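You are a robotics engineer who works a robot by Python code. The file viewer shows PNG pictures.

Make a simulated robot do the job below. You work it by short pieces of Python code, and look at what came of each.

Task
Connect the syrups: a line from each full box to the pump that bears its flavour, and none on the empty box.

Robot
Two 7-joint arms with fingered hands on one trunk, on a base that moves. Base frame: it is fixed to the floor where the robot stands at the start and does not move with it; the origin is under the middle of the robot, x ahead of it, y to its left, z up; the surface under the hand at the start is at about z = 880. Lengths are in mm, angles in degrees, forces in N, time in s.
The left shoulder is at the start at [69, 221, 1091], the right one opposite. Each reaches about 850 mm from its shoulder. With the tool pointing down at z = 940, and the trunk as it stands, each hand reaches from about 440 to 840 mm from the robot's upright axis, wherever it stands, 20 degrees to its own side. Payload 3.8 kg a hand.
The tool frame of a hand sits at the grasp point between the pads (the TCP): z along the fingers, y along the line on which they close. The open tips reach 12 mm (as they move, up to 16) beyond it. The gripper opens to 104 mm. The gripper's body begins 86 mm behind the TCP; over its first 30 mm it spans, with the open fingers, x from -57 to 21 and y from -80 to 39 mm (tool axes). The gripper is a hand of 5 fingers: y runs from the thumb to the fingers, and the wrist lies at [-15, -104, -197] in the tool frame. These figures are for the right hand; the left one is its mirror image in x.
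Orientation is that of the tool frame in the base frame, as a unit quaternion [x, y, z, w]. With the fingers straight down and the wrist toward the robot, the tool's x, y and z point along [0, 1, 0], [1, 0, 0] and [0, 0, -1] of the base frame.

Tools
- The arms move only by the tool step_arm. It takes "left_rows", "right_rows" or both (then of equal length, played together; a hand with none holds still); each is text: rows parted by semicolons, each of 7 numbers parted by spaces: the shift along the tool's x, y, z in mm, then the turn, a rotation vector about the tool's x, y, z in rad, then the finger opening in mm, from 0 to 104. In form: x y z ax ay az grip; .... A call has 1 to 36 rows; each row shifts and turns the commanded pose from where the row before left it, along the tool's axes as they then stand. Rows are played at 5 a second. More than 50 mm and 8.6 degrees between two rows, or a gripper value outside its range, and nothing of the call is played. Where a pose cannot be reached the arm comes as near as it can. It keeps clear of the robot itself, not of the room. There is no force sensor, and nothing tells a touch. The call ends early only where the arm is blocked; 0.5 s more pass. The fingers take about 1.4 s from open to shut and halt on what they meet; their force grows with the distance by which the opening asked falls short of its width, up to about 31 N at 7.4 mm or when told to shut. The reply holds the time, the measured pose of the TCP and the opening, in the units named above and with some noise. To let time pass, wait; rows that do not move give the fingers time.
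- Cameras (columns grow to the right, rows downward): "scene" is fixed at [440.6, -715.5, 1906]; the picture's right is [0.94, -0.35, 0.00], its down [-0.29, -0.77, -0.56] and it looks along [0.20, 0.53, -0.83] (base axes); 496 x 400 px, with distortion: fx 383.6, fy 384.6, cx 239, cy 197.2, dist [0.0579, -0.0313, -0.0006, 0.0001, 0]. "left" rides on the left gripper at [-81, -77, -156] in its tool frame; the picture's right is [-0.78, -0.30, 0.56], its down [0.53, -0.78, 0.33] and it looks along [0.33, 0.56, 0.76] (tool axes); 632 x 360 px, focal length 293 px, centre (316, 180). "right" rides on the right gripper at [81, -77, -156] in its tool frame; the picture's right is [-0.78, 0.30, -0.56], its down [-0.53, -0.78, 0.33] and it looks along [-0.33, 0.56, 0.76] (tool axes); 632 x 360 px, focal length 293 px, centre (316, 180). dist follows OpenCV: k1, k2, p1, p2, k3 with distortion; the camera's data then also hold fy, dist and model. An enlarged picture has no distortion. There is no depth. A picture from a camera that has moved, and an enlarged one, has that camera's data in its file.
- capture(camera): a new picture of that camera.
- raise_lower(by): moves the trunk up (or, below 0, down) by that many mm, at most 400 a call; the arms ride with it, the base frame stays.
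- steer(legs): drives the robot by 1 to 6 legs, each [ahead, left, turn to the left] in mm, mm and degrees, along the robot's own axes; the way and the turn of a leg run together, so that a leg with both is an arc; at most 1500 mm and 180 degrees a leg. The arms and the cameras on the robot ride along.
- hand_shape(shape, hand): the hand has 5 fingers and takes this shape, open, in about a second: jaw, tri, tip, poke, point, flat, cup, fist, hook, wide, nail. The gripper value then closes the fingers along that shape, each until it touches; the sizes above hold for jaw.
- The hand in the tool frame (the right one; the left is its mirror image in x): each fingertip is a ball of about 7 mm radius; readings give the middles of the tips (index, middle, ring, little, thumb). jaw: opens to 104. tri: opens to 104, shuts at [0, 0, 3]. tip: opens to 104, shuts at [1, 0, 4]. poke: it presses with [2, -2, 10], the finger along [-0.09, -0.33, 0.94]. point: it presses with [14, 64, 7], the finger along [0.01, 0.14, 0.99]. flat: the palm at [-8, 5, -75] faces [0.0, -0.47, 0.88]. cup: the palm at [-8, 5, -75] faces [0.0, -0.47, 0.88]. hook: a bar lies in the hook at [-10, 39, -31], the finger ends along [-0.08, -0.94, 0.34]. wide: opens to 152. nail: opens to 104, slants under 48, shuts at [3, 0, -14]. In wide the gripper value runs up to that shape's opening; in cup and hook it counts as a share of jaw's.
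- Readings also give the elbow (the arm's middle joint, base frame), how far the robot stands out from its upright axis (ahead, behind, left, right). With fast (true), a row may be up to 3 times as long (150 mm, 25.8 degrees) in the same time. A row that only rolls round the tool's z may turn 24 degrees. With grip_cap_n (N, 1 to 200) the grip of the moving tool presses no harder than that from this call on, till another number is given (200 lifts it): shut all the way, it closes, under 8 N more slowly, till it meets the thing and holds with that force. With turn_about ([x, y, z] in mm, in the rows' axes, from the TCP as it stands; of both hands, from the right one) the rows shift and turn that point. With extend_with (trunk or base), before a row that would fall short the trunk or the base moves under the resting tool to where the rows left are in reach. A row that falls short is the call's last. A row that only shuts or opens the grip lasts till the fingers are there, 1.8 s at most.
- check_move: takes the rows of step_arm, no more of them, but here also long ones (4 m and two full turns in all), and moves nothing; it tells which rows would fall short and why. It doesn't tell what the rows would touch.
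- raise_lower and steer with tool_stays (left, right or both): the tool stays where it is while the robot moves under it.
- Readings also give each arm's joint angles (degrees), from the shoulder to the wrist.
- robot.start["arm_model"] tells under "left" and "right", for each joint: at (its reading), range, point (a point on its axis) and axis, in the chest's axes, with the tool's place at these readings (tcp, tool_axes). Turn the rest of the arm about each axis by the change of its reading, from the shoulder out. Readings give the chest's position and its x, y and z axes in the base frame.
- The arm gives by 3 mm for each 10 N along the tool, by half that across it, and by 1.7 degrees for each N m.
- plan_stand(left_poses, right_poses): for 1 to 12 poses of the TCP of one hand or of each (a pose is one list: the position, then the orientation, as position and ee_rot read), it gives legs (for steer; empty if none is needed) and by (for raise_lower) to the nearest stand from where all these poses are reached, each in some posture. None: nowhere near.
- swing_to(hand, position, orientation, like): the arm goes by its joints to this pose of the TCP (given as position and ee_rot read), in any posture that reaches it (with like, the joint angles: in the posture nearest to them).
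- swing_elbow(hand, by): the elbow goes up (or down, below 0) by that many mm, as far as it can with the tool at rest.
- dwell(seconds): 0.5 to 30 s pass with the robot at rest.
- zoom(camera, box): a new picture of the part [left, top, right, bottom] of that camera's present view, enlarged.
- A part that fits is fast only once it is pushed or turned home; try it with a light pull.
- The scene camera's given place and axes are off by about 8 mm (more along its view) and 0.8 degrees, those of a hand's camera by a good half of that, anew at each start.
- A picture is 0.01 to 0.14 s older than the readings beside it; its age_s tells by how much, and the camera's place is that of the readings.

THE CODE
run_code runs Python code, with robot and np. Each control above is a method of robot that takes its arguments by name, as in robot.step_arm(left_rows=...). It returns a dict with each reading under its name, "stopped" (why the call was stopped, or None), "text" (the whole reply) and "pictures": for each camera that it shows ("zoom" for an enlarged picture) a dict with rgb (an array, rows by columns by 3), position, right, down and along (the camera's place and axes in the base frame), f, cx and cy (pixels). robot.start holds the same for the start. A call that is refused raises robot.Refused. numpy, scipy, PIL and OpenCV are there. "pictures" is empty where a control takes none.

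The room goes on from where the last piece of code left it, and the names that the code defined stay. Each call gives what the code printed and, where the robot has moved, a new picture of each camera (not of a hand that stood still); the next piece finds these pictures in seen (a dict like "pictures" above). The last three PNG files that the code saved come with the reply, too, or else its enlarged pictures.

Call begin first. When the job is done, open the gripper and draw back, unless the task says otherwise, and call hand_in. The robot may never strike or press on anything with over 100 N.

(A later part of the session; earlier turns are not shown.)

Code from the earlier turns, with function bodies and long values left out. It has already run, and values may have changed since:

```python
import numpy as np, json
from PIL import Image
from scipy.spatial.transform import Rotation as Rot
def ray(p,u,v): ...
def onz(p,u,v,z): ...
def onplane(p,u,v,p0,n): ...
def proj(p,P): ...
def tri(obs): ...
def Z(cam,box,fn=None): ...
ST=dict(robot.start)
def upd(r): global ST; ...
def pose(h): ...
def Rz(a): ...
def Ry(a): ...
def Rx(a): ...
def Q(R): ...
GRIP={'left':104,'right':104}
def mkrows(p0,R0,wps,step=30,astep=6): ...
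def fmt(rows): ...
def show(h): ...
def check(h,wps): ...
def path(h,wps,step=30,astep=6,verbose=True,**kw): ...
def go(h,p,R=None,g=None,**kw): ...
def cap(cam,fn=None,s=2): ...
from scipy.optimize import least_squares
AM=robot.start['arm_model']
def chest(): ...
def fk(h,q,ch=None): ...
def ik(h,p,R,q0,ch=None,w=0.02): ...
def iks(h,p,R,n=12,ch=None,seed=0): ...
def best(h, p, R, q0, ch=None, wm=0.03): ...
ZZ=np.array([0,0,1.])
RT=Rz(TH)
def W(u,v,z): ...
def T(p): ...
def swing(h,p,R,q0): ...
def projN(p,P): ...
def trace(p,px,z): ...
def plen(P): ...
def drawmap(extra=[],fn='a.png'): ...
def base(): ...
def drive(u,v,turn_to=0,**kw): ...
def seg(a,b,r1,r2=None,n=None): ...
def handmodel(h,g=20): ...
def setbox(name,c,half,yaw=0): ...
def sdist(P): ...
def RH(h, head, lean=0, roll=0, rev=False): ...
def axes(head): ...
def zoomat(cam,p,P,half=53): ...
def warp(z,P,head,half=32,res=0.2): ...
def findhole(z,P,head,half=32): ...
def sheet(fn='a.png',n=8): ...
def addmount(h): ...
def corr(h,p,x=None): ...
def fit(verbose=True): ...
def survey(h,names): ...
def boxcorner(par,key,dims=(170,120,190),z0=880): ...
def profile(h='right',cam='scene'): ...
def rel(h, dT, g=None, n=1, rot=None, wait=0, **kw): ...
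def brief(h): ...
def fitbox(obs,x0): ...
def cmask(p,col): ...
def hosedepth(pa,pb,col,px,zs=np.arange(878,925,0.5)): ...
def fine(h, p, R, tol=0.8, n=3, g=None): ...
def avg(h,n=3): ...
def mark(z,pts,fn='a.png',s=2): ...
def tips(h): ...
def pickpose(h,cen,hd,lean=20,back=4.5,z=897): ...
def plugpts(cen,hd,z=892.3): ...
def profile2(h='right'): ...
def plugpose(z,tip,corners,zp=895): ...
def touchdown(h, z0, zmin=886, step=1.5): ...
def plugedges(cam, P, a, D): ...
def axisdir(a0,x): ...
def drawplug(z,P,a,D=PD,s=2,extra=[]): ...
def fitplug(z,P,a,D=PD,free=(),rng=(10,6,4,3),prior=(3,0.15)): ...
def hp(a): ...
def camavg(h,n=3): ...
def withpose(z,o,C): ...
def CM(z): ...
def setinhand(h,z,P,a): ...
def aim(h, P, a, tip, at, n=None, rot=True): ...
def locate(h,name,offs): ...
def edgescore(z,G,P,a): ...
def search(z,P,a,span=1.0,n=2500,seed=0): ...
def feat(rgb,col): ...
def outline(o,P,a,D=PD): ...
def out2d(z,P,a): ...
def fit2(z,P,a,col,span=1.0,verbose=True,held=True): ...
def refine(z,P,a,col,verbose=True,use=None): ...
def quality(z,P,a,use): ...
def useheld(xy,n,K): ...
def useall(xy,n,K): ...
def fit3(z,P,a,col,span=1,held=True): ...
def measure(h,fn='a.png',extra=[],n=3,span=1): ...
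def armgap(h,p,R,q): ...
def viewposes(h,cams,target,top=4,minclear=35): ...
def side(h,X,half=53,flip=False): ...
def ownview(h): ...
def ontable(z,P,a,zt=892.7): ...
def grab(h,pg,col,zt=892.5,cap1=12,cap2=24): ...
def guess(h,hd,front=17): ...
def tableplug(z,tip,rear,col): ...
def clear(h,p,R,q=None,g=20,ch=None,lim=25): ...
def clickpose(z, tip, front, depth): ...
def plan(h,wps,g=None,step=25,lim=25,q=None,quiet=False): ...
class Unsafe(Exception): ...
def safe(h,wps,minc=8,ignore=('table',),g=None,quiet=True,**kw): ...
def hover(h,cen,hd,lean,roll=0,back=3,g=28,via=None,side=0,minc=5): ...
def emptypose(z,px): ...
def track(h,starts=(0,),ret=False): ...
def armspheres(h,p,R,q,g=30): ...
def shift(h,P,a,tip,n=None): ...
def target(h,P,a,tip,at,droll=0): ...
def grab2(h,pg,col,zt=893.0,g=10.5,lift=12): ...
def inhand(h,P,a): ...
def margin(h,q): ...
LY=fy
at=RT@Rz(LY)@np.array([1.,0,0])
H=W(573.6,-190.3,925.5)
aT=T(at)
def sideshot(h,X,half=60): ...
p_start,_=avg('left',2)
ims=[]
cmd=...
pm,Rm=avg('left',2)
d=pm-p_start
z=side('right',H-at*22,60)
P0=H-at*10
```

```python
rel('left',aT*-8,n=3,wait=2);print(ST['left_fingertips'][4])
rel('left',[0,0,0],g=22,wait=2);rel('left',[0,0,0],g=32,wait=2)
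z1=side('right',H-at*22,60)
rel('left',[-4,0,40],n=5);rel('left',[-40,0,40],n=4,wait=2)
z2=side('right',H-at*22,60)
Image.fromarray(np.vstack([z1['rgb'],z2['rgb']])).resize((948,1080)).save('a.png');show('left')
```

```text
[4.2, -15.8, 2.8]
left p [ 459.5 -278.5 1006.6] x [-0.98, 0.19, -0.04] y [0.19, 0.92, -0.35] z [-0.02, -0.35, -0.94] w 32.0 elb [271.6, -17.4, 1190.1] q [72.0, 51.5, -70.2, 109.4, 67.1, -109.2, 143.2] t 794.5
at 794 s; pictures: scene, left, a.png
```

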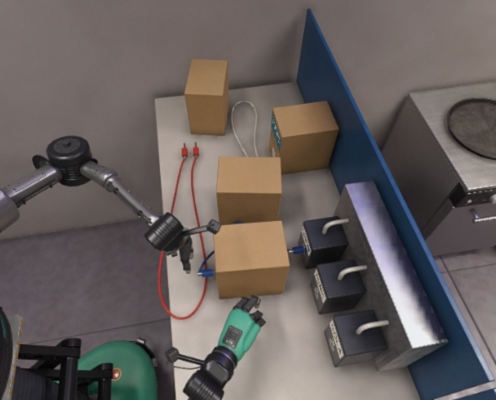

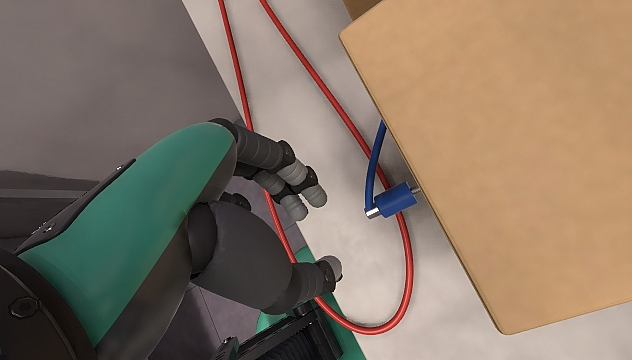

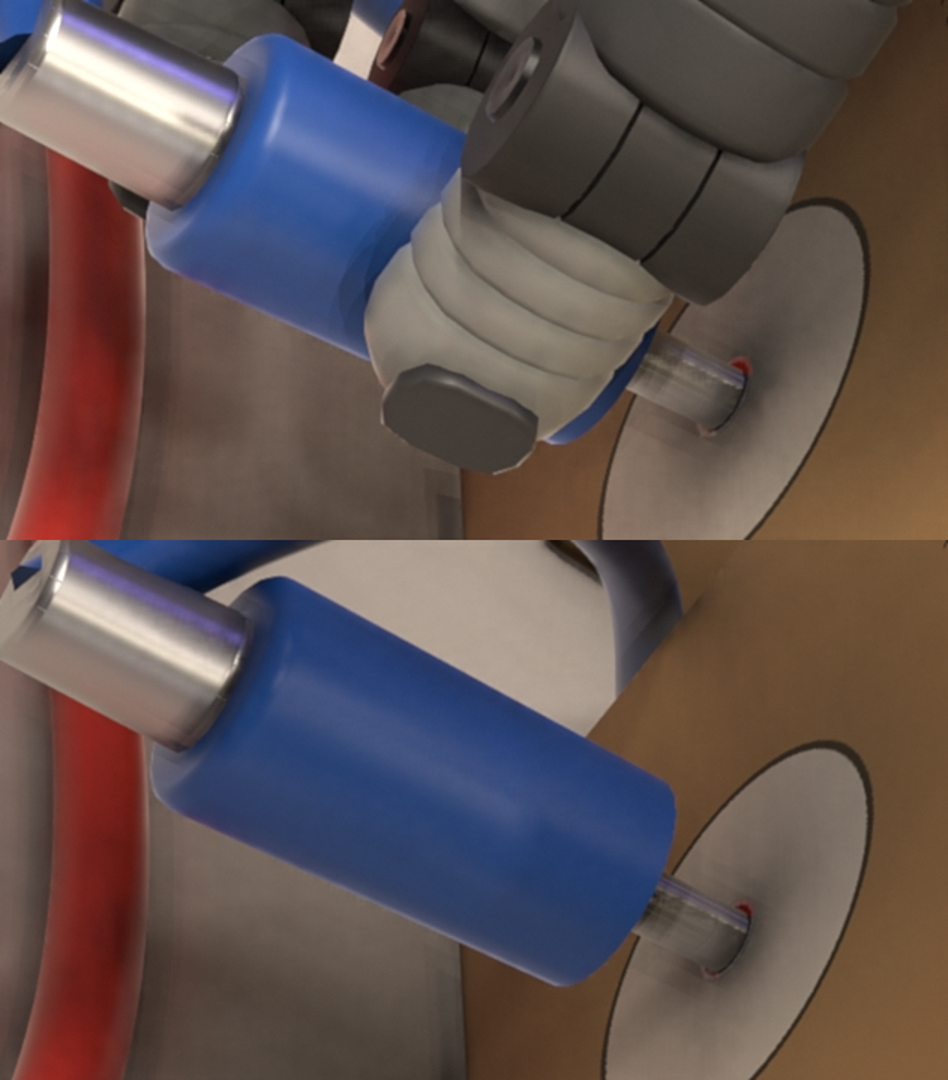

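```python
rel('left',[-30,0,20],n=3)
upd(robot.hand_shape(shape='poke',hand='left'));print(ST['left_fingertips'],ST['left_width']);
def pokeposes(h,X,at,tilts=(30,40,50),rolls=range(-180,180,15),top=8,ch=None):
    s=1 if h=='right' else -1;f=np.array([-0.09*s,-0.33,0.94]);f/=np.linalg.norm(f);tip=np.array(ST[h+'_fingertips'][0]);out=[]
    for t in tilts:
        d=at*np.cos(np.radians(t))-ZZ*np.sin(np.radians(t));R0=Rot.align_vectors([d],[f])[0].as_matrix()
        for r in rolls:
            R=Rot.from_rotvec(d*np.radians(r)).as_matrix()@R0;p=X-R@tip
            S=handmodel(h,0);S=S[S[:,2]<-28];Pw=np.c_[(S[:,:3]@R.T+p)@RT,S[:,3]];dm={k:int(v.min()) for k,v in sdist(Pw).items() if v.min()<30}
            if any(v<10 for v in dm.values()): continue
            q,e=ik(h,p,R,ST[h+'_joint angles'],ch)
            if e>1: continue
            out.append((np.abs(q-ST[h+'_joint angles']).sum()-4*min(20,margin(h,q)[0]),t,r,p,R,q,dm,armgap(h,p,R,q)))
    out.sort(key=lambda x:x[0])
    for o in out[:top]: print(round(o[0]),o[1],o[2],'z',T(o[4][:,2]*10),'y',T(o[4][:,1]*10),o[5].round(),o[6],round(o[7]))
    return out
PP=pokeposes('left',H-at*(44+7),at)
```

```text
[[-2.1, 3.9, 4.6], [8.4, -4.1, -41.5], [25.1, -6.2, -51.2], [37.5, -9.7, -54.2], [-11.9, 0.4, -37.4]] 0.0
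179 50 -30 z [ 7.9  2.  -5.8] y [1.3 8.7 4.8] [  42.   39.  -84.  110.  -29. -115.  149.] {} 31
183 50 -15 z [ 8.3  1.3 -5.4] y [2.9 7.3 6.2] [  66.   41. -116.  112.  -21. -115.  159.] {} 56
185 50 0 z [ 8.5  0.5 -5.2] y [4.1 5.5 7.3] [  78.   39. -136.  113.  -23. -112.  161.] {'table': 27} 93
197 50 15 z [ 8.6 -0.3 -5. ] y [4.8 3.3 8.1] [  81.   43. -142.  114.  -36. -104.  154.] {'table': 23} 133
204 40 -30 z [ 8.6  2.2 -4.7] y [-0.1  9.2  4. ] [  34.   35.  -78.  105.  -38. -115.  157.] {'table': 27} 36
206 50 30 z [ 8.6 -1.2 -5. ] y [5.1 0.9 8.5] [  80.   52. -141.  114.  -53.  -91.  147.] {'table': 21} 154
207 40 -15 z [ 9.   1.6 -4.1] y [1.3 8.1 5.8] [  48.   40.  -98.  106.  -37. -115.  159.] {'table': 27} 58
215 40 0 z [ 9.2  0.8 -3.7] y [2.4 6.5 7.3] [  62.   40. -120.  106.  -36. -115.  161.] {'table': 18} 94
at 797 s; pictures: scene, left
```

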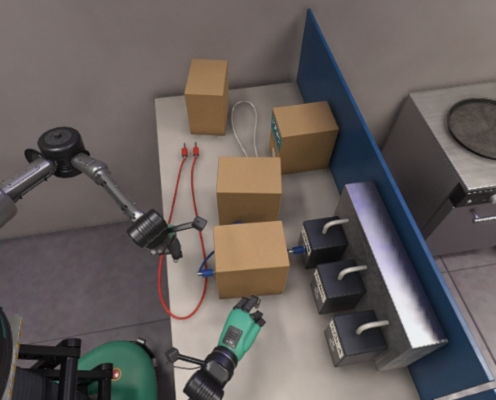

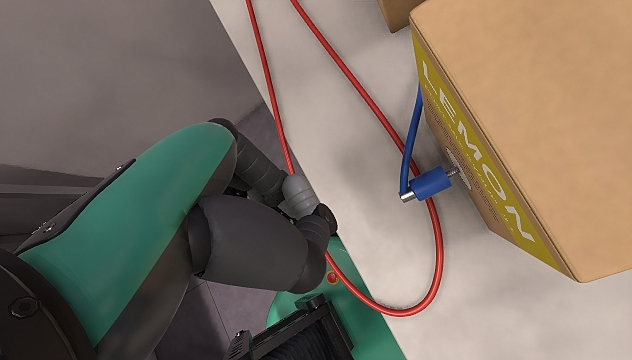

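```python
def ikm(h,p,R,q0,ch=None):
    # IK that also keeps away from the joint ends
    rg=np.array(AM[h]['range'],float);q0=np.clip(np.array(q0,float),rg[:,0]+1,rg[:,1]-1)
    def f(q):
        P,T_,_=fk(h,q,ch);m=np.minimum(q-rg[:,0],rg[:,1]-q)
        return np.r_[P-p,200*Rot.from_matrix(R.T@T_).as_rotvec(),0.01*(q-q0),0.08*np.maximum(0,25-m)]
    s=least_squares(f,q0,bounds=(rg[:,0],rg[:,1]),max_nfev=60);return s.x,np.linalg.norm(s.fun[:6])
X=H-at*(44+7);h='left';f=np.array([0.09,-0.33,0.94]);f/=np.linalg.norm(f);tip=np.array(ST[h+'_fingertips'][0])
for t in(45,55,65,75):
  for r in range(-45,100,15):
    d=at*np.cos(np.radians(t))-ZZ*np.sin(np.radians(t));R0=Rot.align_vectors([d],[f])[0].as_matrix()
    R=Rot.from_rotvec(d*np.radians(r)).as_matrix()@R0;p=X-R@tip
    S=handmodel(h,0);S=S[S[:,2]<-28];Pw=np.c_[(S[:,:3]@R.T+p)@RT,S[:,3]];dm={k:int(v.min()) for k,v in sdist(Pw).items() if v.min()<30}
    if any(v<8 for v in dm.values()): continue
    q,e=ikm(h,p,R,ST[h+'_joint angles'])
    if e<1 and margin(h,q)[0]>8: print(t,r,'z',T(R[:,2]*10),'y',T(R[:,1]*10),q.round(),margin(h,q),dm,round(armgap(h,p,R,q)))
```

```text
45 -45 z [ 7.7  2.6 -5.8] y [-1.1  9.6  2.7] [  4.   8. -34. 106. -66. -95. 133.] (20, 6) {} 36
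45 -30 z [ 8.2  2.1 -5.3] y [0.6 9.  4.4] [ 10.  25. -49. 108. -59. -98. 136.] (17, 6) {} 33
45 -15 z [ 8.6  1.5 -4.8] y [2.  7.7 6. ] [ 14.  36. -59. 109. -60. -94. 137.] (20, 6) {} 56
45 0 z [ 8.9  0.7 -4.5] y [3.2 6.  7.3] [ 26.  47. -77. 110. -59. -94. 140.] (21, 6) {'table': 22} 93
45 15 z [ 9.  -0.2 -4.3] y [4.  3.9 8.3] [  44.   54. -100.  110.  -59.  -92.  142.] (22, 6) {'table': 17} 133
45 30 z [ 9.  -1.1 -4.2] y [4.4 1.5 8.9] [  63.   56. -122.  110.  -62.  -89.  144.] (24, 3) {'table': 14} 155
45 45 z [ 8.8 -1.9 -4.4] y [ 4.3 -0.9  9. ] [  64.   62. -122.  109.  -74.  -77.  143.] (24, 3) {'table': 15} 153
45 60 z [ 8.4 -2.7 -4.7] y [ 3.7 -3.3  8.7] [  67.   68. -122.  107.  -87.  -64.  144.] (24, 3) {'table': 19} 153
45 75 z [ 8.  -3.3 -5.1] y [ 2.8 -5.4  7.9] [  72.   71. -123.  105. -102.  -52.  149.] (22, 7) {'table': 25} 153
45 90 z [ 7.4 -3.8 -5.6] y [ 1.5 -7.2  6.8] [  79.   73. -125.  103. -120.  -43.  159.] (12, 7) {} 150
55 -45 z [ 6.9  2.4 -6.8] y [0.4 9.3 3.7] [  5.  12. -36. 108. -61. -96. 120.] (18, 6) {} 28
55 -30 z [ 7.5  1.9 -6.4] y [2.2 8.3 5.1] [ 13.  31. -52. 112. -51. -98. 125.] (16, 6) {} 30
55 -15 z [ 7.9  1.2 -6.1] y [3.8 6.8 6.2] [ 22.  44. -67. 115. -48. -95. 129.] (20, 6) {} 57
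55 0 z [ 8.1  0.3 -5.8] y [5.  4.9 7.2] [ 45.  54. -95. 117. -45. -93. 135.] (22, 6) {} 95
55 15 z [ 8.2 -0.5 -5.7] y [5.7 2.6 7.8] [  67.   57. -122.  118.  -47.  -88.  140.] (24, 3) {'table': 29} 136
55 30 z [ 8.  -1.4 -5.8] y [5.9 0.2 8.1] [  68.   64. -122.  117.  -60.  -73.  138.] (24, 3) {'table': 28} 151
55 45 z [ 7.7 -2.2 -5.9] y [ 5.5 -2.3  8. ] [  70.   70. -122.  115.  -73.  -58.  140.] (25, 3) {} 148
55 60 z [ 7.2 -2.9 -6.2] y [ 4.7 -4.5  7.6] [  74.   74. -122.  112.  -89.  -44.  147.] (24, 3) {} 146
55 75 z [ 6.6 -3.5 -6.6] y [ 3.4 -6.5  6.8] [  81.   75. -125.  108. -111.  -35.  162.] (10, 7) {} 145
55 90 z [ 5.9 -3.8 -7.1] y [ 1.8 -8.   5.8] [ 42.  77. -74. 103.  14.  27.  22.] (40, 4) {} 143
65 -45 z [ 6.1  2.2 -7.6] y [2.5 8.6 4.4] [  15.   27.  -48.  113.  -44. -103.  114.] (11, 6) {} 22
65 -30 z [ 6.6  1.5 -7.4] y [4.3 7.2 5.4] [ 20.  41. -59. 118. -39. -97. 117.] (18, 6) {} 35
65 -15 z [ 6.9  0.7 -7.2] y [5.8 5.4 6.1] [ 47.  54. -91. 121. -31. -94. 128.] (21, 6) {} 68
65 0 z [ 7.1 -0.2 -7.1] y [6.8 3.2 6.6] [  71.   59. -119.  123.  -33.  -85.  134.] (20, 4) {} 108
65 15 z [ 7.  -1.1 -7.1] y [7.2 0.8 6.9] [  65.   68. -113.  123.  -45.  -66.  129.] (21, 4) {} 147
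65 30 z [ 6.7 -1.9 -7.2] y [ 7.  -1.7  7. ] [  62.   75. -107.  121.  -57.  -48.  129.] (23, 4) {} 143
65 45 z [ 6.2 -2.6 -7.4] y [ 6.2 -4.   6.7] [  64.   78. -106.  117.  -74.  -32.  139.] (27, 4) {} 141
65 75 z [ 4.8 -3.6 -8. ] y [ 3.3 -7.7  5.5] [ 50.  78. -80. 105.   7.  21.  41.] (38, 4) {'lemon': 26} 138
65 90 z [ 4.1 -3.8 -8.3] y [ 1.2 -8.8  4.6] [ 68.  74. -95.  98. -12.  33.  55.] (45, 4) {'lemon': 20} 137
75 -45 z [ 5.3  1.5 -8.4] y [5.4 7.  4.7] [  26.   42.  -60.  120.  -27. -100.  109.] (15, 6) {} 30
75 -30 z [ 5.6  0.7 -8.2] y [6.9 5.1 5.1] [  65.   55. -104.  124.  -13.  -93.  127.] (19, 4) {} 59
75 -15 z [ 5.7 -0.2 -8.2] y [7.9 2.8 5.5] [  68.   64. -110.  127.  -21.  -76.  122.] (17, 4) {} 98
75 0 z [ 5.6 -1.1 -8.2] y [8.3 0.4 5.6] [  62.   72. -103.  126.  -30.  -56.  116.] (17, 4) {} 139
75 15 z [ 5.3 -1.9 -8.3] y [ 8.  -2.1  5.6] [ 58.  78. -97. 123. -38. -36. 115.] (20, 4) {} 137
75 30 z [ 4.8 -2.6 -8.4] y [ 7.2 -4.4  5.4] [ 53.  80. -87. 118. -53. -16. 122.] (25, 4) {} 135
75 45 z [ 4.1 -3.2 -8.6] y [ 5.8 -6.4  5.1] [ 43.  79. -73. 111.   6.   7.  55.] (32, 4) {'lemon': 26} 135
75 60 z [ 3.3 -3.5 -8.8] y [ 3.9 -7.9  4.7] [ 70.  76. -98. 103. -12.  23.  70.] (40, 4) {'lemon': 17} 132
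75 75 z [ 2.4 -3.6 -9. ] y [ 1.8 -9.   4.1] [  79.   70. -105.   94.  -19.   38.   71.] (41, 3) {'lemon': 10} 132
at 797 s; pictures: none, as the robot has not moved
```

```python
def pokeR(h,at,t,r):
    s=1 if h=='right' else -1;f=np.array([-0.09*s,-0.33,0.94]);f/=np.linalg.norm(f)
    d=at*np.cos(np.radians(t))-ZZ*np.sin(np.radians(t));R0=Rot.align_vectors([d],[f])[0].as_matrix()
    return Rot.from_rotvec(d*np.radians(r)).as_matrix()@R0
Rp=pokeR('left',at,45,0);tip=np.array(ST['left_fingertips'][0]);GRIP['left']=0
p1=H-at*82-Rp@tip
w=[(p1+[0,0,70]-at*10,Rp,0),(p1,Rp,0)]
print(check('left',w)[:300]);plan('left',w,g=1)
```

```text
left hand would fall short: row 4, 5, 6 (row 4: joint 6, 7 at its end (1 is at the shoulder); short by 2.0 mm and 3.0 degrees; another posture of the arm reaches the last pose; with extend_with the robot looks for a place from which the rows are in reach)
left fingertips at the last pose, as now ben
 wp [ 475.9 -183.2  993.6] q [  64.   53. -116.  128.  -42. -115.  145.] e 7.4 elb [ 243.   45. 1148.]
 wp [ 485.9 -184.   923.6] q [  58.   46. -117.  114.  -42. -113.  153.] e 0.0 elb [ 249.   21. 1116.]
 near: {} armgap 102
at 797 s; pictures: scene
```

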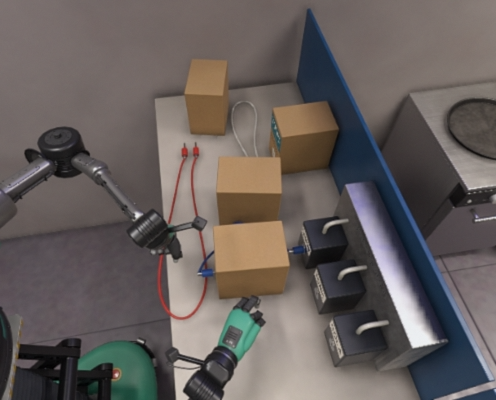

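```python
opts=[]
for t,r in[(45,15),(45,30),(55,15),(55,30),(45,0)]:
    Rp=pokeR('left',at,t,r);p1=H-at*82-Rp@tip
    for via in([],[(W(470,-150,1000),RH('left',-50,15,10),0)],[(W(470,-150,990),RH('left',-60,10,-15),0)]):
        w=via+[(p1+[0,0,40]-at*5,Rp,0),(p1,Rp,0),(p1+at*35,Rp,0)]
        tx=check('left',w);print(t,r,len(via),tx[:110].replace('\n',' '))
        if 'every row' in tx: opts.append((t,r,w))
```

```text
45 15 0 every row is in reach left fingertips at the last pose, as now bent (base frame): [[482.0, -284.0, 926.0], [43
45 15 1 every row is in reach left fingertips at the last pose, as now bent (base frame): [[482.0, -284.0, 926.0], [43
45 15 1 every row is in reach left fingertips at the last pose, as now bent (base frame): [[482.0, -284.0, 926.0], [43
45 30 0 every row is in reach left fingertips at the last pose, as now bent (base frame): [[482.0, -284.0, 926.0], [44
45 30 1 every row is in reach left fingertips at the last pose, as now bent (base frame): [[482.0, -284.0, 926.0], [44
45 30 1 every row is in reach left fingertips at the last pose, as now bent (base frame): [[482.0, -284.0, 926.0], [44
55 15 0 every row is in reach left fingertips at the last pose, as now bent (base frame): [[482.0, -284.0, 926.0], [44
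55 15 1 every row is in reach left fingertips at the last pose, as now bent (base frame): [[482.0, -284.0, 926.0], [44
55 15 1 every row is in reach left fingertips at the last pose, as now bent (base frame): [[482.0, -284.0, 926.0], [44
55 30 0 every row is in reach left fingertips at the last pose, as now bent (base frame): [[482.0, -284.0, 926.0], [44
55 30 1 every row is in reach left fingertips at the last pose, as now bent (base frame): [[482.0, -284.0, 926.0], [44
55 30 1 every row is in reach left fingertips at the last pose, as now bent (base frame): [[482.0, -284.0, 926.0], [44
45 0 0 every row is in reach left fingertips at the last pose, as now bent (base frame): [[482.0, -284.0, 926.0], [43
45 0 1 every row is in reach left fingertips at the last pose, as now bent (base frame): [[482.0, -284.0, 926.0], [43
45 0 1 every row is in reach left fingertips at the last pose, as now bent (base frame): [[482.0, -284.0, 926.0], [43
at 797 s; pictures: scene
```

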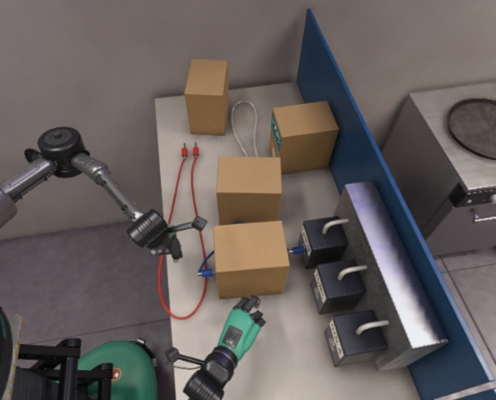

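```python
Rp=pokeR('left',at,45,15);p1=H-at*82-Rp@tip
w=[(W(470,-150,1000),RH('left',-50,15,10),0),(p1+[0,0,40]-at*5,Rp,0),(p1,Rp,0)]
safe('left',w,quiet=False,g=1,step=20,astep=5);fine('left',p1,Rp);show('left')
ft=tips('left')[0];print(T(ft),T(H-at*82))
zl=side('left',H-at*55,50);zr=side('right',H-at*55,60)
mk=[(ft,(255,255,0)),(H-at*55,(255,0,0)),(H-at*40,(255,0,0)),(H,(255,0,0)),(H-at*82,(0,255,0))]
Image.fromarray(np.vstack([mark(zl,mk,None,1),mark(zr,mk,None,1)])).resize((948,1080)).save('a.png')
```

```text
wp [ 470. -150. 1000.] q [ 71.  78. -78. 133.  52. -78. 106.] e 0.0 elb [ 164.  107. 1226.]
 wp [ 480.9 -182.1  963.5] q [  47.   60. -104.  122.  -60.  -96.  138.] e 0.0 elb [ 191.   67. 1127.]
 wp [ 485.9 -182.6  923.5] q [  45.   56. -104.  114.  -61.  -97.  143.] e 0.0 elb [ 197.   53. 1108.]
 near: {'table': (22, ('hand', [-0.0, -34.0, -46.0]), [486.0, -183.0, 923.0])} armgap 135
left p [ 442.7 -271.3  923.4] x [0.03, 0.93, -0.36] y [0.46, 0.3, 0.83] z [0.89, -0.19, -0.42] w 0.0 elb [204.4, 12.6, 1110.2] q [43.9, 55.7, -103.8, 113.7, -61.8, -96.6, 142.4] t 809.6
[ 488.8 -184.7  924.2] [ 491.9 -183.   925.5]
at 810 s; pictures: scene, left, a.png
```

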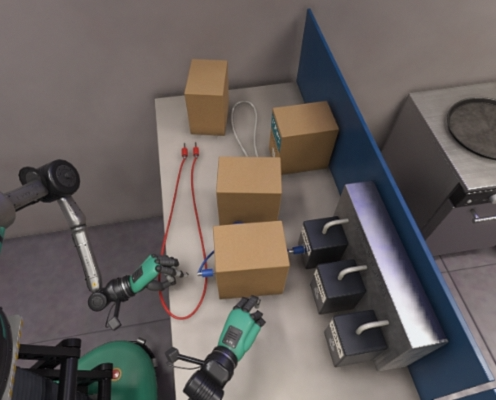

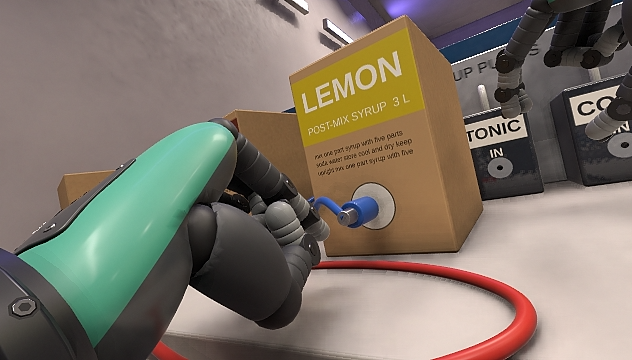

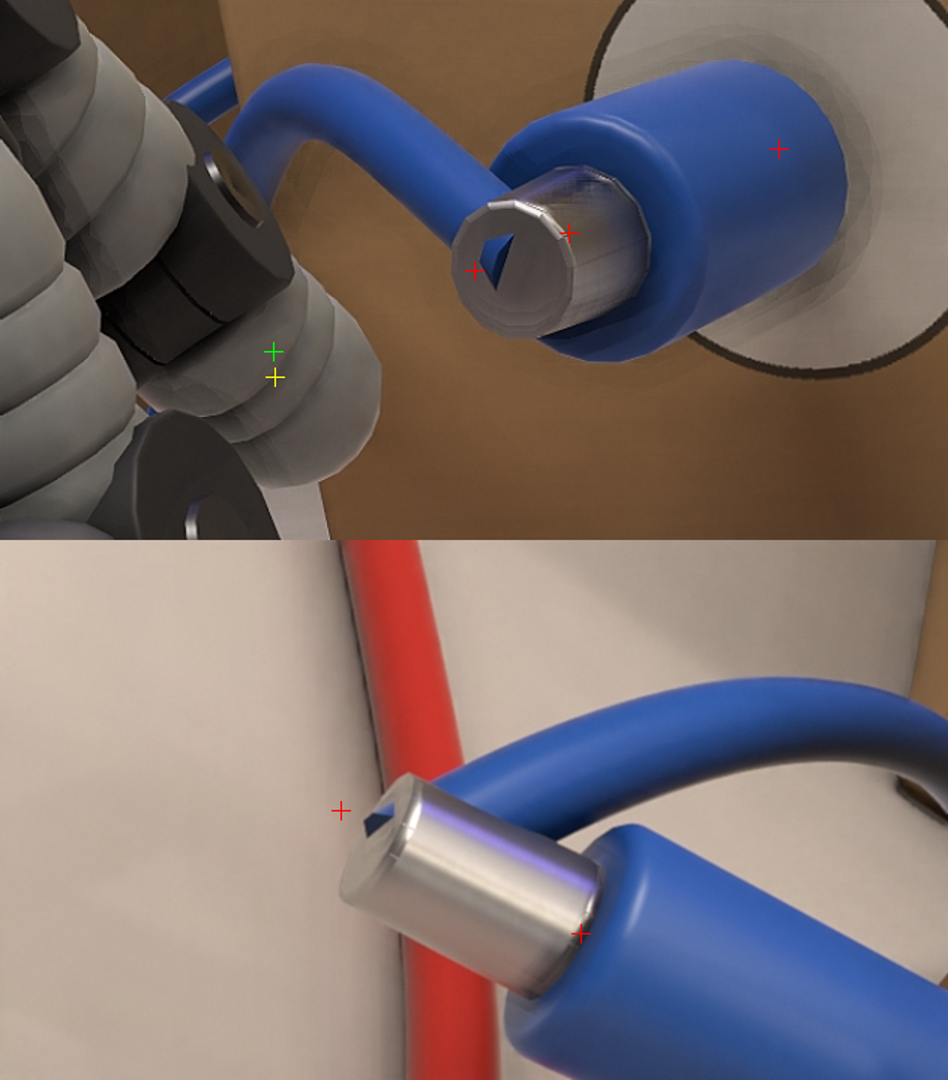

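```python
E,e=tri([(zl,341,180),(zr,253,200)]);print(T(E),e,T(H-at*53))
Ez=onplane(zl,341,180,E,at);print(T(Ez),ST['left_fingertips'][0])
def ftip(h,n=2):
    p,R=avg(h,n);return p+R@np.array(ST[h+'_fingertips'][0])
ft=ftip('left');rel('left',T(Ez-at*10-ft),n=4,wait=2);ft0=ftip('left');print(T(ft0),T(Ez-at*10))
zl=side('left',H-at*48,50);zr=side('right',H-at*35,75)
Image.fromarray(np.vstack([mark(zl,[(ft0,(255,255,0))],None,1),mark(zr,[(ft0,(255,255,0))],None,1)])).resize((948,1080)).save('a.png')
```

```text
[ 521.2 -187.2  925.1] [0.4, 0.4] [ 520.8 -185.6  925.5]
[ 521.1 -187.4  924.8] [-2.6, 1.0, 2.2]
[ 510.9 -187.   926.5] [ 511.2 -186.5  924.8]
at 813 s; pictures: scene, left, a.png
```

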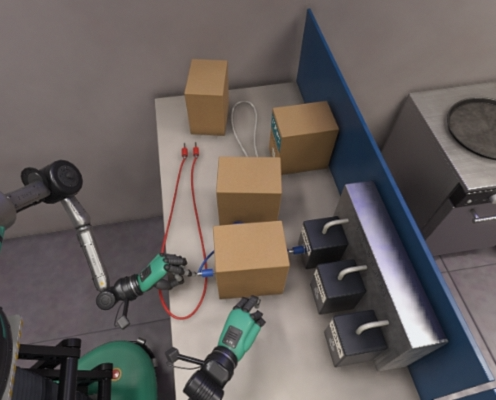

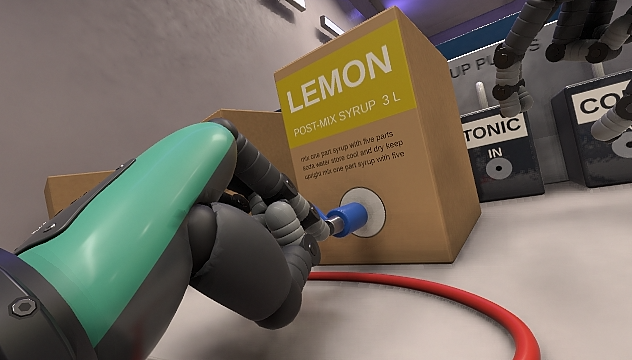

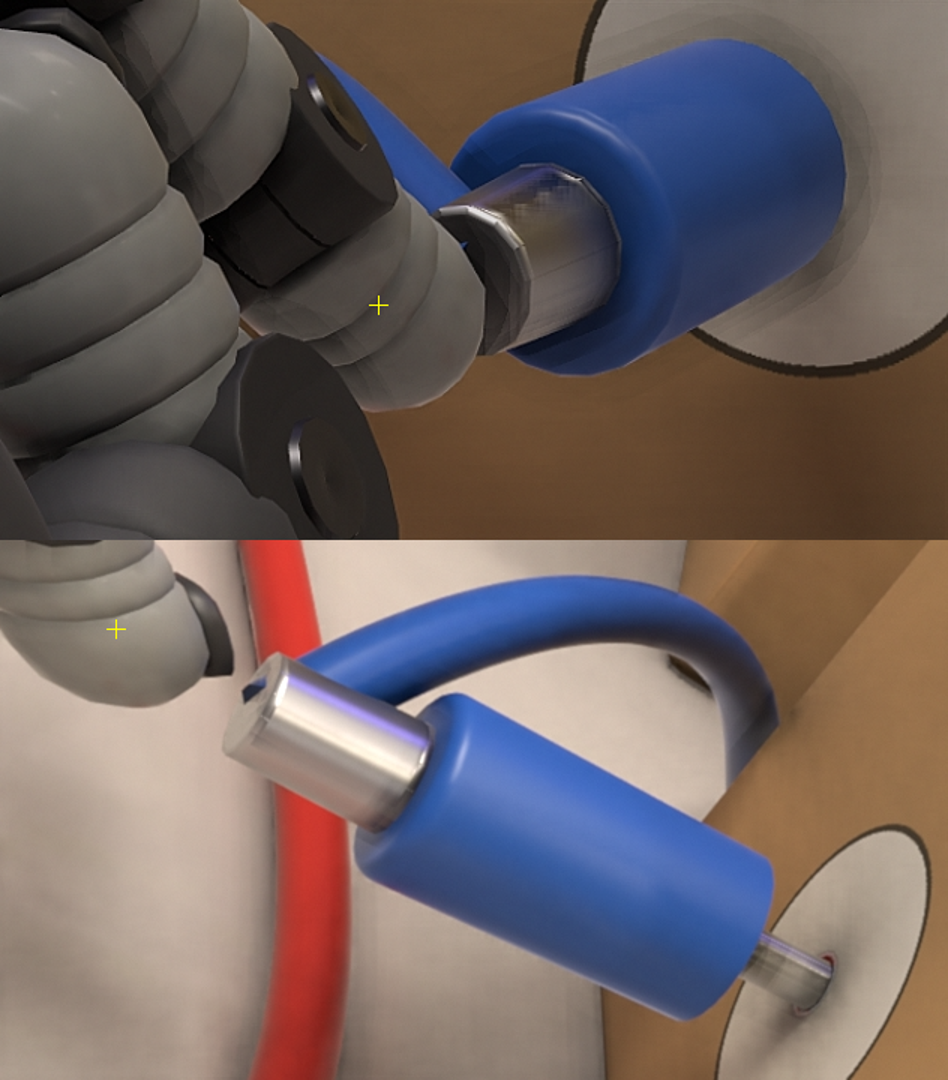

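```python
ims=[];cmd=0;pp0,_=avg('left',1)
for d in (5,4,4,4):
    rel('left',aT*d,n=2,wait=2);cmd+=d;ims.append(sideshot('right',H-at*35,75));ft=ftip('left',1);print(cmd,'tcp',round((pose('left')[0]-pp0)@at,1),'tip',T(ft),ST['left_fingertips'][0])
Image.fromarray(np.vstack([np.hstack(ims[:2]),np.hstack(ims[2:])])).save('a.png')
```

```text
5 tcp 3.4 tip [ 514.3 -187.4  924.4] [-2.7, -0.5, 2.8]
9 tcp 5.8 tip [ 516.3 -188.7  925.7] [-3.4, -0.8, 2.4]
13 tcp 11.9 tip [ 517.2 -192.1  921.1] [-3.9, -7.1, -0.6]
17 tcp 12.5 tip [ 517.2 -193.9  921.1] [-4.5, -7.6, -1.0]
at 820 s; pictures: scene, left, a.png
```

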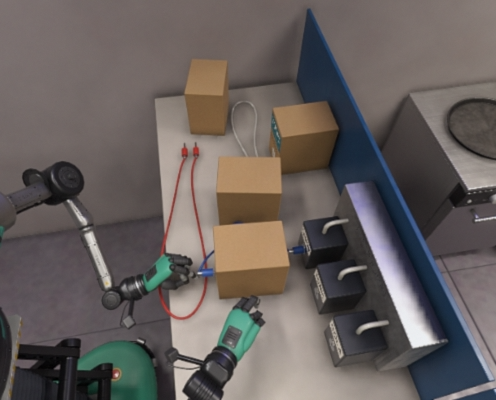

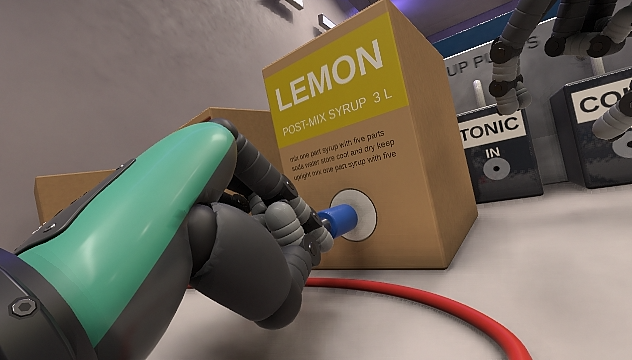

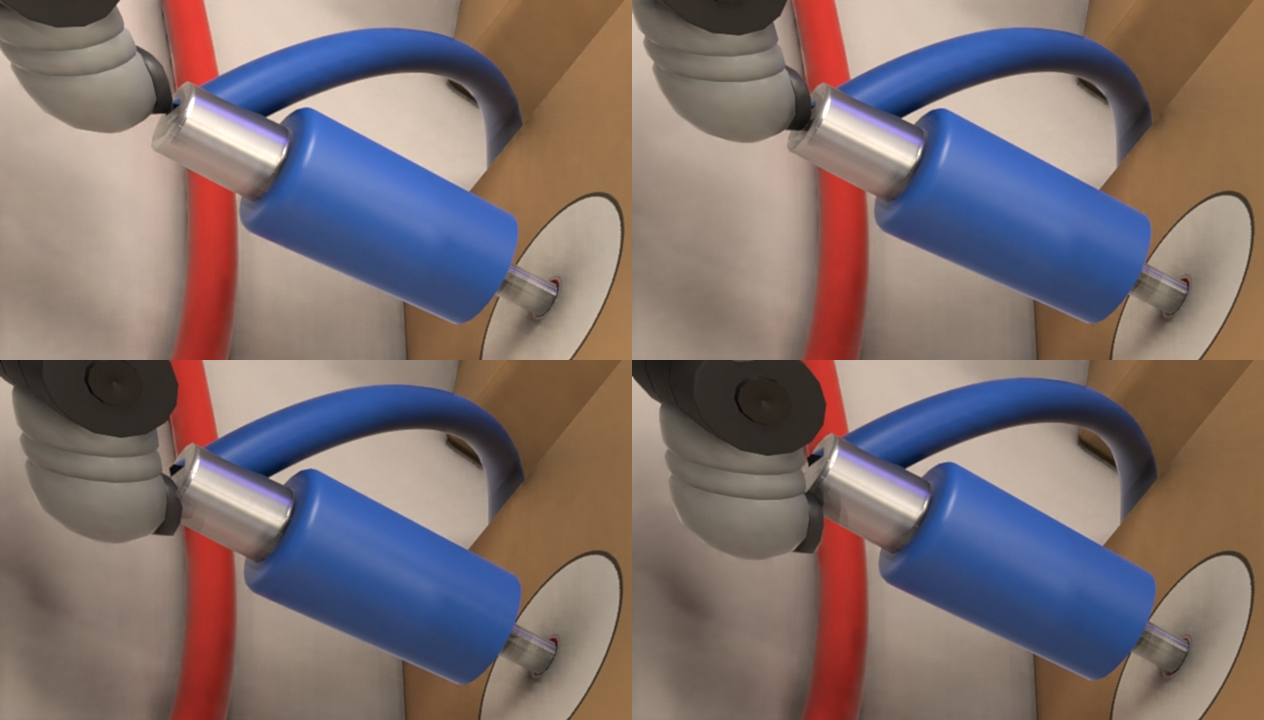

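```python
rel('left',aT*-30,n=5,wait=1)
rel('left',[0,0,50],n=3)
Rg=RH('left',LY,28,15)
pg=H-at*(11+19)-Rg@np.array([0,-1.0,3.0])
w=[(W(470,-150,1000),RH('left',-50,15,10),0),(pg+[0,0,60]-at*10,Rg,0)]
print(check('left',w+[(pg,Rg),(pg+at*18,Rg)])[:200]);plan('left',w+[(pg,Rg),(pg+at*11,Rg)],g=30)
```

```text
every row is in reach
left fingertips at the last pose, as now bent (base frame): [[519.0, -292.0, 924.0], [488.0, -277.0, 962.0], [470.0, -275.0, 962.0], [455.0, -272.0, 962.0], [503.0, -280.0, 964.0
 wp [ 470. -150. 1000.] q [ 70.  78. -76. 133.  52. -78. 105.] e 0.0 elb [ 163.  107. 1224.]
 wp [ 532.5 -185.   987.8] q [  67.   55.  -75.  120.   42. -100.  158.] e 0.0 elb [ 252.   49. 1175.]
 wp [ 542.5 -185.9  927.8] q [ 62.  52. -79. 114.  35. -93. 160.] e 0.0 elb [ 253.   40. 1155.]
 wp [ 553.4 -186.8  927.8] q [ 63.  51. -79. 112.  36. -93. 159.] e 0.0 elb [ 258.   35. 1155.]
 near: {'lemon': (3, ('hand', [-9.0, 21.0, 4.0]), [553.0, -187.0, 928.0])} armgap 115
at 823 s; pictures: scene, left
```

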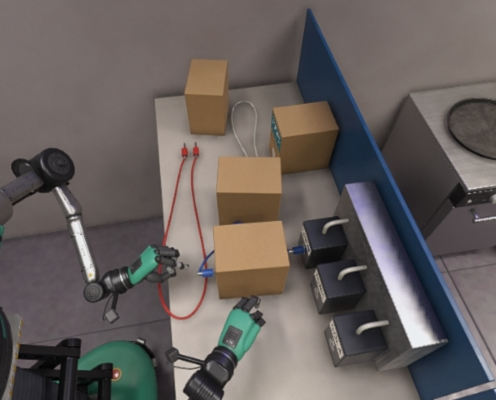

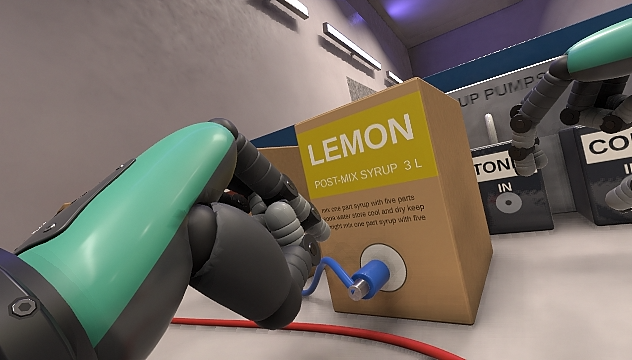

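```python
safe('left',w[:1],g=1,step=20,astep=5)
upd(robot.hand_shape(shape='tip',hand='left'));GRIP['left']=27
safe('left',[(pg+[0,0,60]-at*10,Rg,27),(pg+[0,0,25]-at*3,Rg,27)],g=27,step=15,astep=5)
o,C=camavg('left',3);full=withpose(dict(f=292.8,cx=316.,cy=180.),o,C)
z=withpose(zoomat('left',full,H-at*22,60),o,C)
P,a=fit3(z,H-at*11,at,'blue',span=0,held=True);print(T(P),hp(a),(H-P)@at)
tp=tips('left');print(ST['left_fingertips'])
Image.fromarray(drawplug(z,P,a,extra=[(H,(255,0,0))])).save('a.png')
```

```text
near: {} armgap 128
 near: {'lemon': (17, ('hand', [-9.0, 20.0, 4.0]), [539.0, -186.0, 953.0])} armgap 129
 q 48.9 fit n 44 in 33 med 0.2;[ 564.  -192.1  930.4] (-3.6, 0.1) 9.437669662253185
[[0.4, 19.4, 3.6], [8.9, -3.8, -46.4], [24.9, -6.7, -55.2], [36.2, -8.5, -61.9], [-0.3, -21.9, 2.7]]
at 831 s; pictures: scene, left, a.png
```

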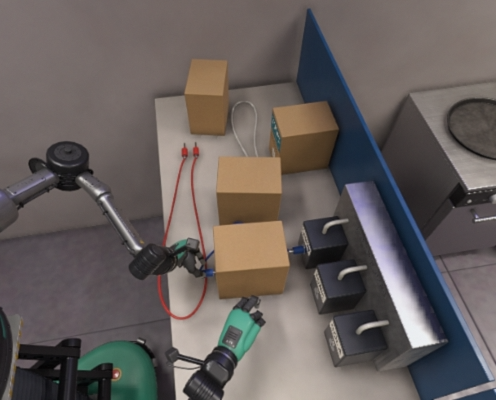

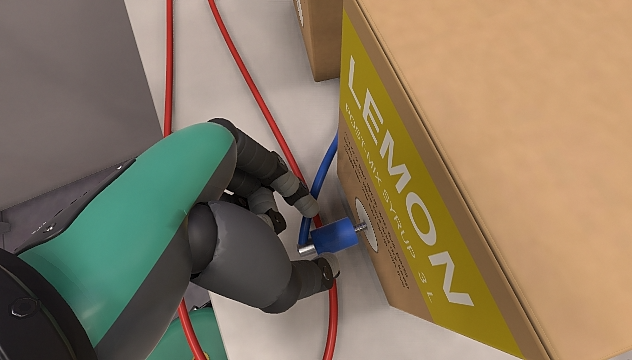

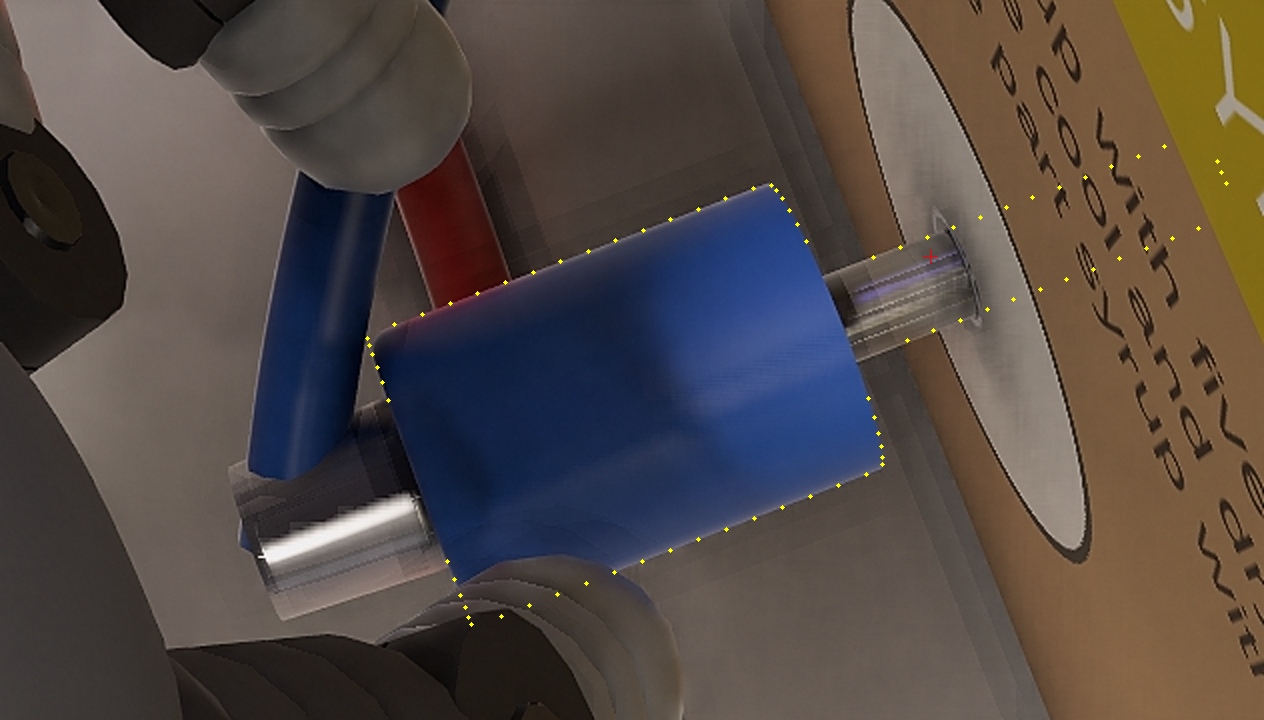

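```python
Pc=P-a*15;Pc=o+(Pc-o)*(925.3-o[2])/(Pc[2]-o[2]);print('centre',T(Pc))
H=onz(z,479,136,925.5);print('hole',T(H))
pg=Pc-Rg@np.array([0,-1.2,3.0])
pm,Rm=avg('left',2);d=T(pg-pm);rel('left',[d[0],d[1],0],n=2);rel('left',[0,0,d[2]],n=5,wait=2)
pm,Rm=fine('left',pg,Rg);tp=tips('left');print(T(pm),T(pg),T((tp[0]+tp[4])/2))
zl=side('left',Pc+at*8,60);zr=side('right',Pc+at*5,70)
Image.fromarray(np.vstack([mark(zl,[(Pc,(255,255,0))],None,1),mark(zr,[(Pc,(255,255,0)),(tp[4],(255,0,0))],None,1)])).resize((948,1080)).save('a.png')
```

```text
centre [ 549.3 -190.5  925.3]
hole [ 574.9 -192.1  925.5]
[ 546.6 -188.6  928.1] [ 548.1 -188.6  927.5] [ 549.8 -190.5  924.6]
at 842 s; pictures: scene, left, a.png
```

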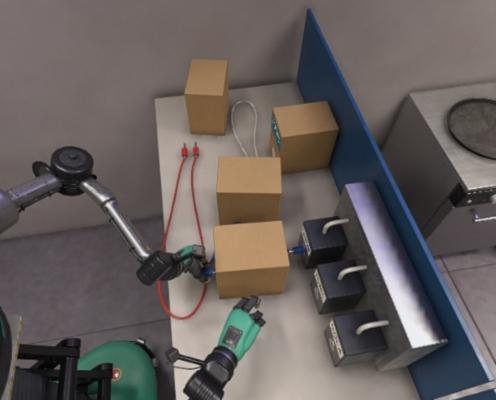

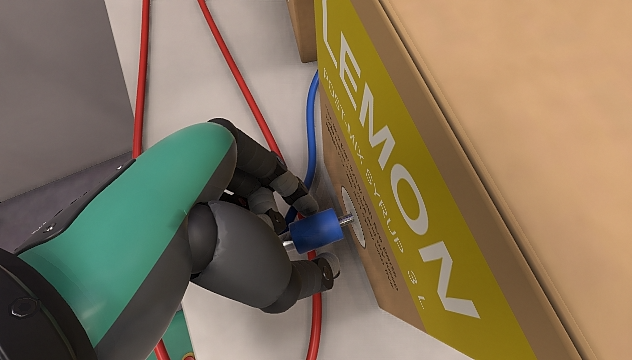

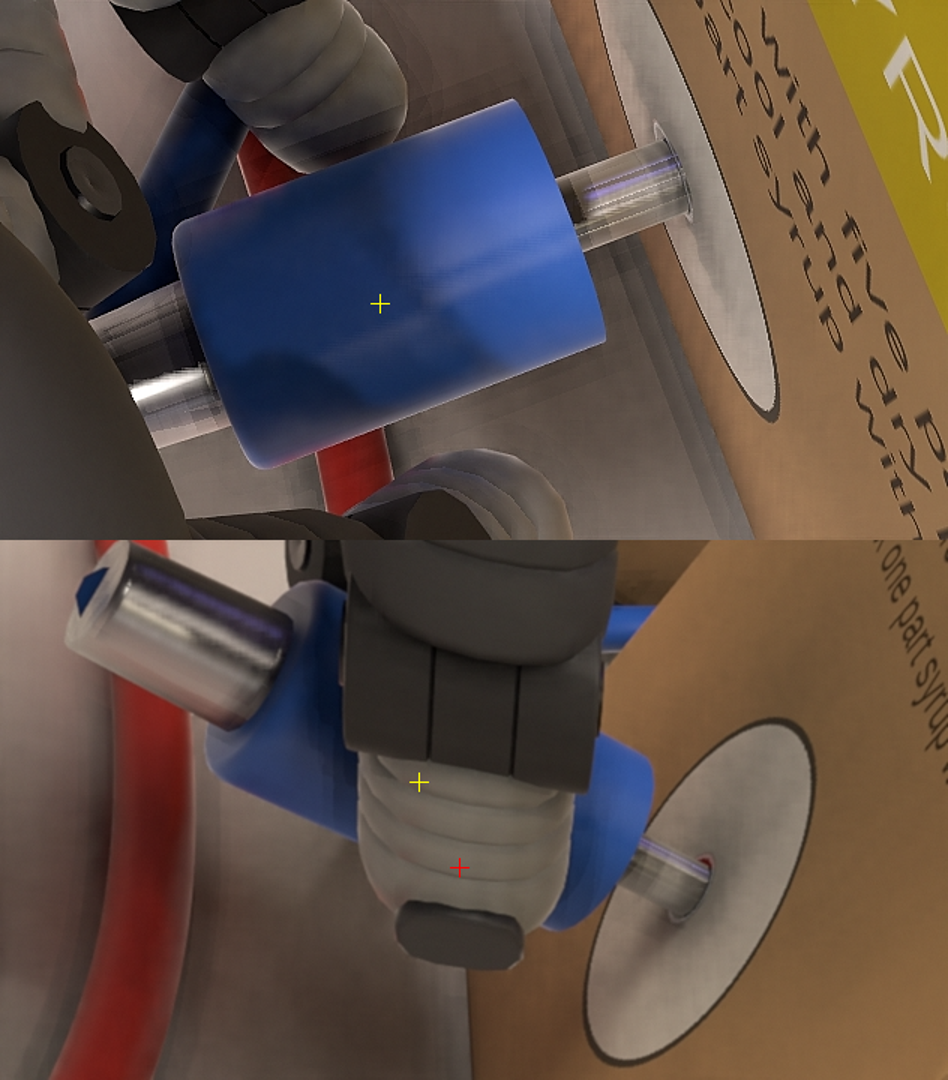

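```python
rel('left',[0,0.7,0],wait=1)
upd(robot.step_arm(left_rows='0 0 0 0 0 0 0; 0 0 0 0 0 0 0',grip_cap_n=12));GRIP['left']=0;print(ST['left_width'])
upd(robot.step_arm(left_rows='0 0 0 0 0 0 0; 0 0 0 0 0 0 0',grip_cap_n=28));print(ST['left_width'],ST['left_fingertips'][0],ST['left_fingertips'][4])
pp0,_=avg('left',1);ims=[];cmd=0
for d in (3,3,3,3):
    rel('left',aT*d,n=2,wait=2);cmd+=d;ims.append(sideshot('right',H-at*20,60));pm,_=avg('left',1);dd=pm-pp0;print(cmd,'tcp',round(dd@at,1),round(dd@np.cross(ZZ,at),1),round(dd[2],1),ST['left_width'],ST['left_fingertips'][0],ST['left_fingertips'][4])
Image.fromarray(np.vstack([np.hstack(ims[:2]),np.hstack(ims[2:])])).save('a.png');Image.fromarray(side('left',Pc+at*12,60)['rgb']).save('b.png')
```

```text
13.7
11.0 [0.0, 13.4, 3.6] [-0.2, -14.9, 3.4]
3 tcp 1.0 1.0 -0.9 10.9 [-0.4, 14.0, 3.9] [0.5, -15.1, 2.9]
6 tcp 1.5 1.0 -0.8 10.9 [0.4, 14.0, 4.1] [0.5, -15.1, 2.9]
9 tcp 2.5 -0.1 0.9 10.9 [0.4, 14.0, 4.1] [1.7, -15.2, 1.7]
12 tcp 4.6 0.3 -0.9 11.1 [0.4, 14.0, 4.1] [1.7, -15.2, 1.7]
at 851 s; pictures: scene, left, a.png, b.png
```

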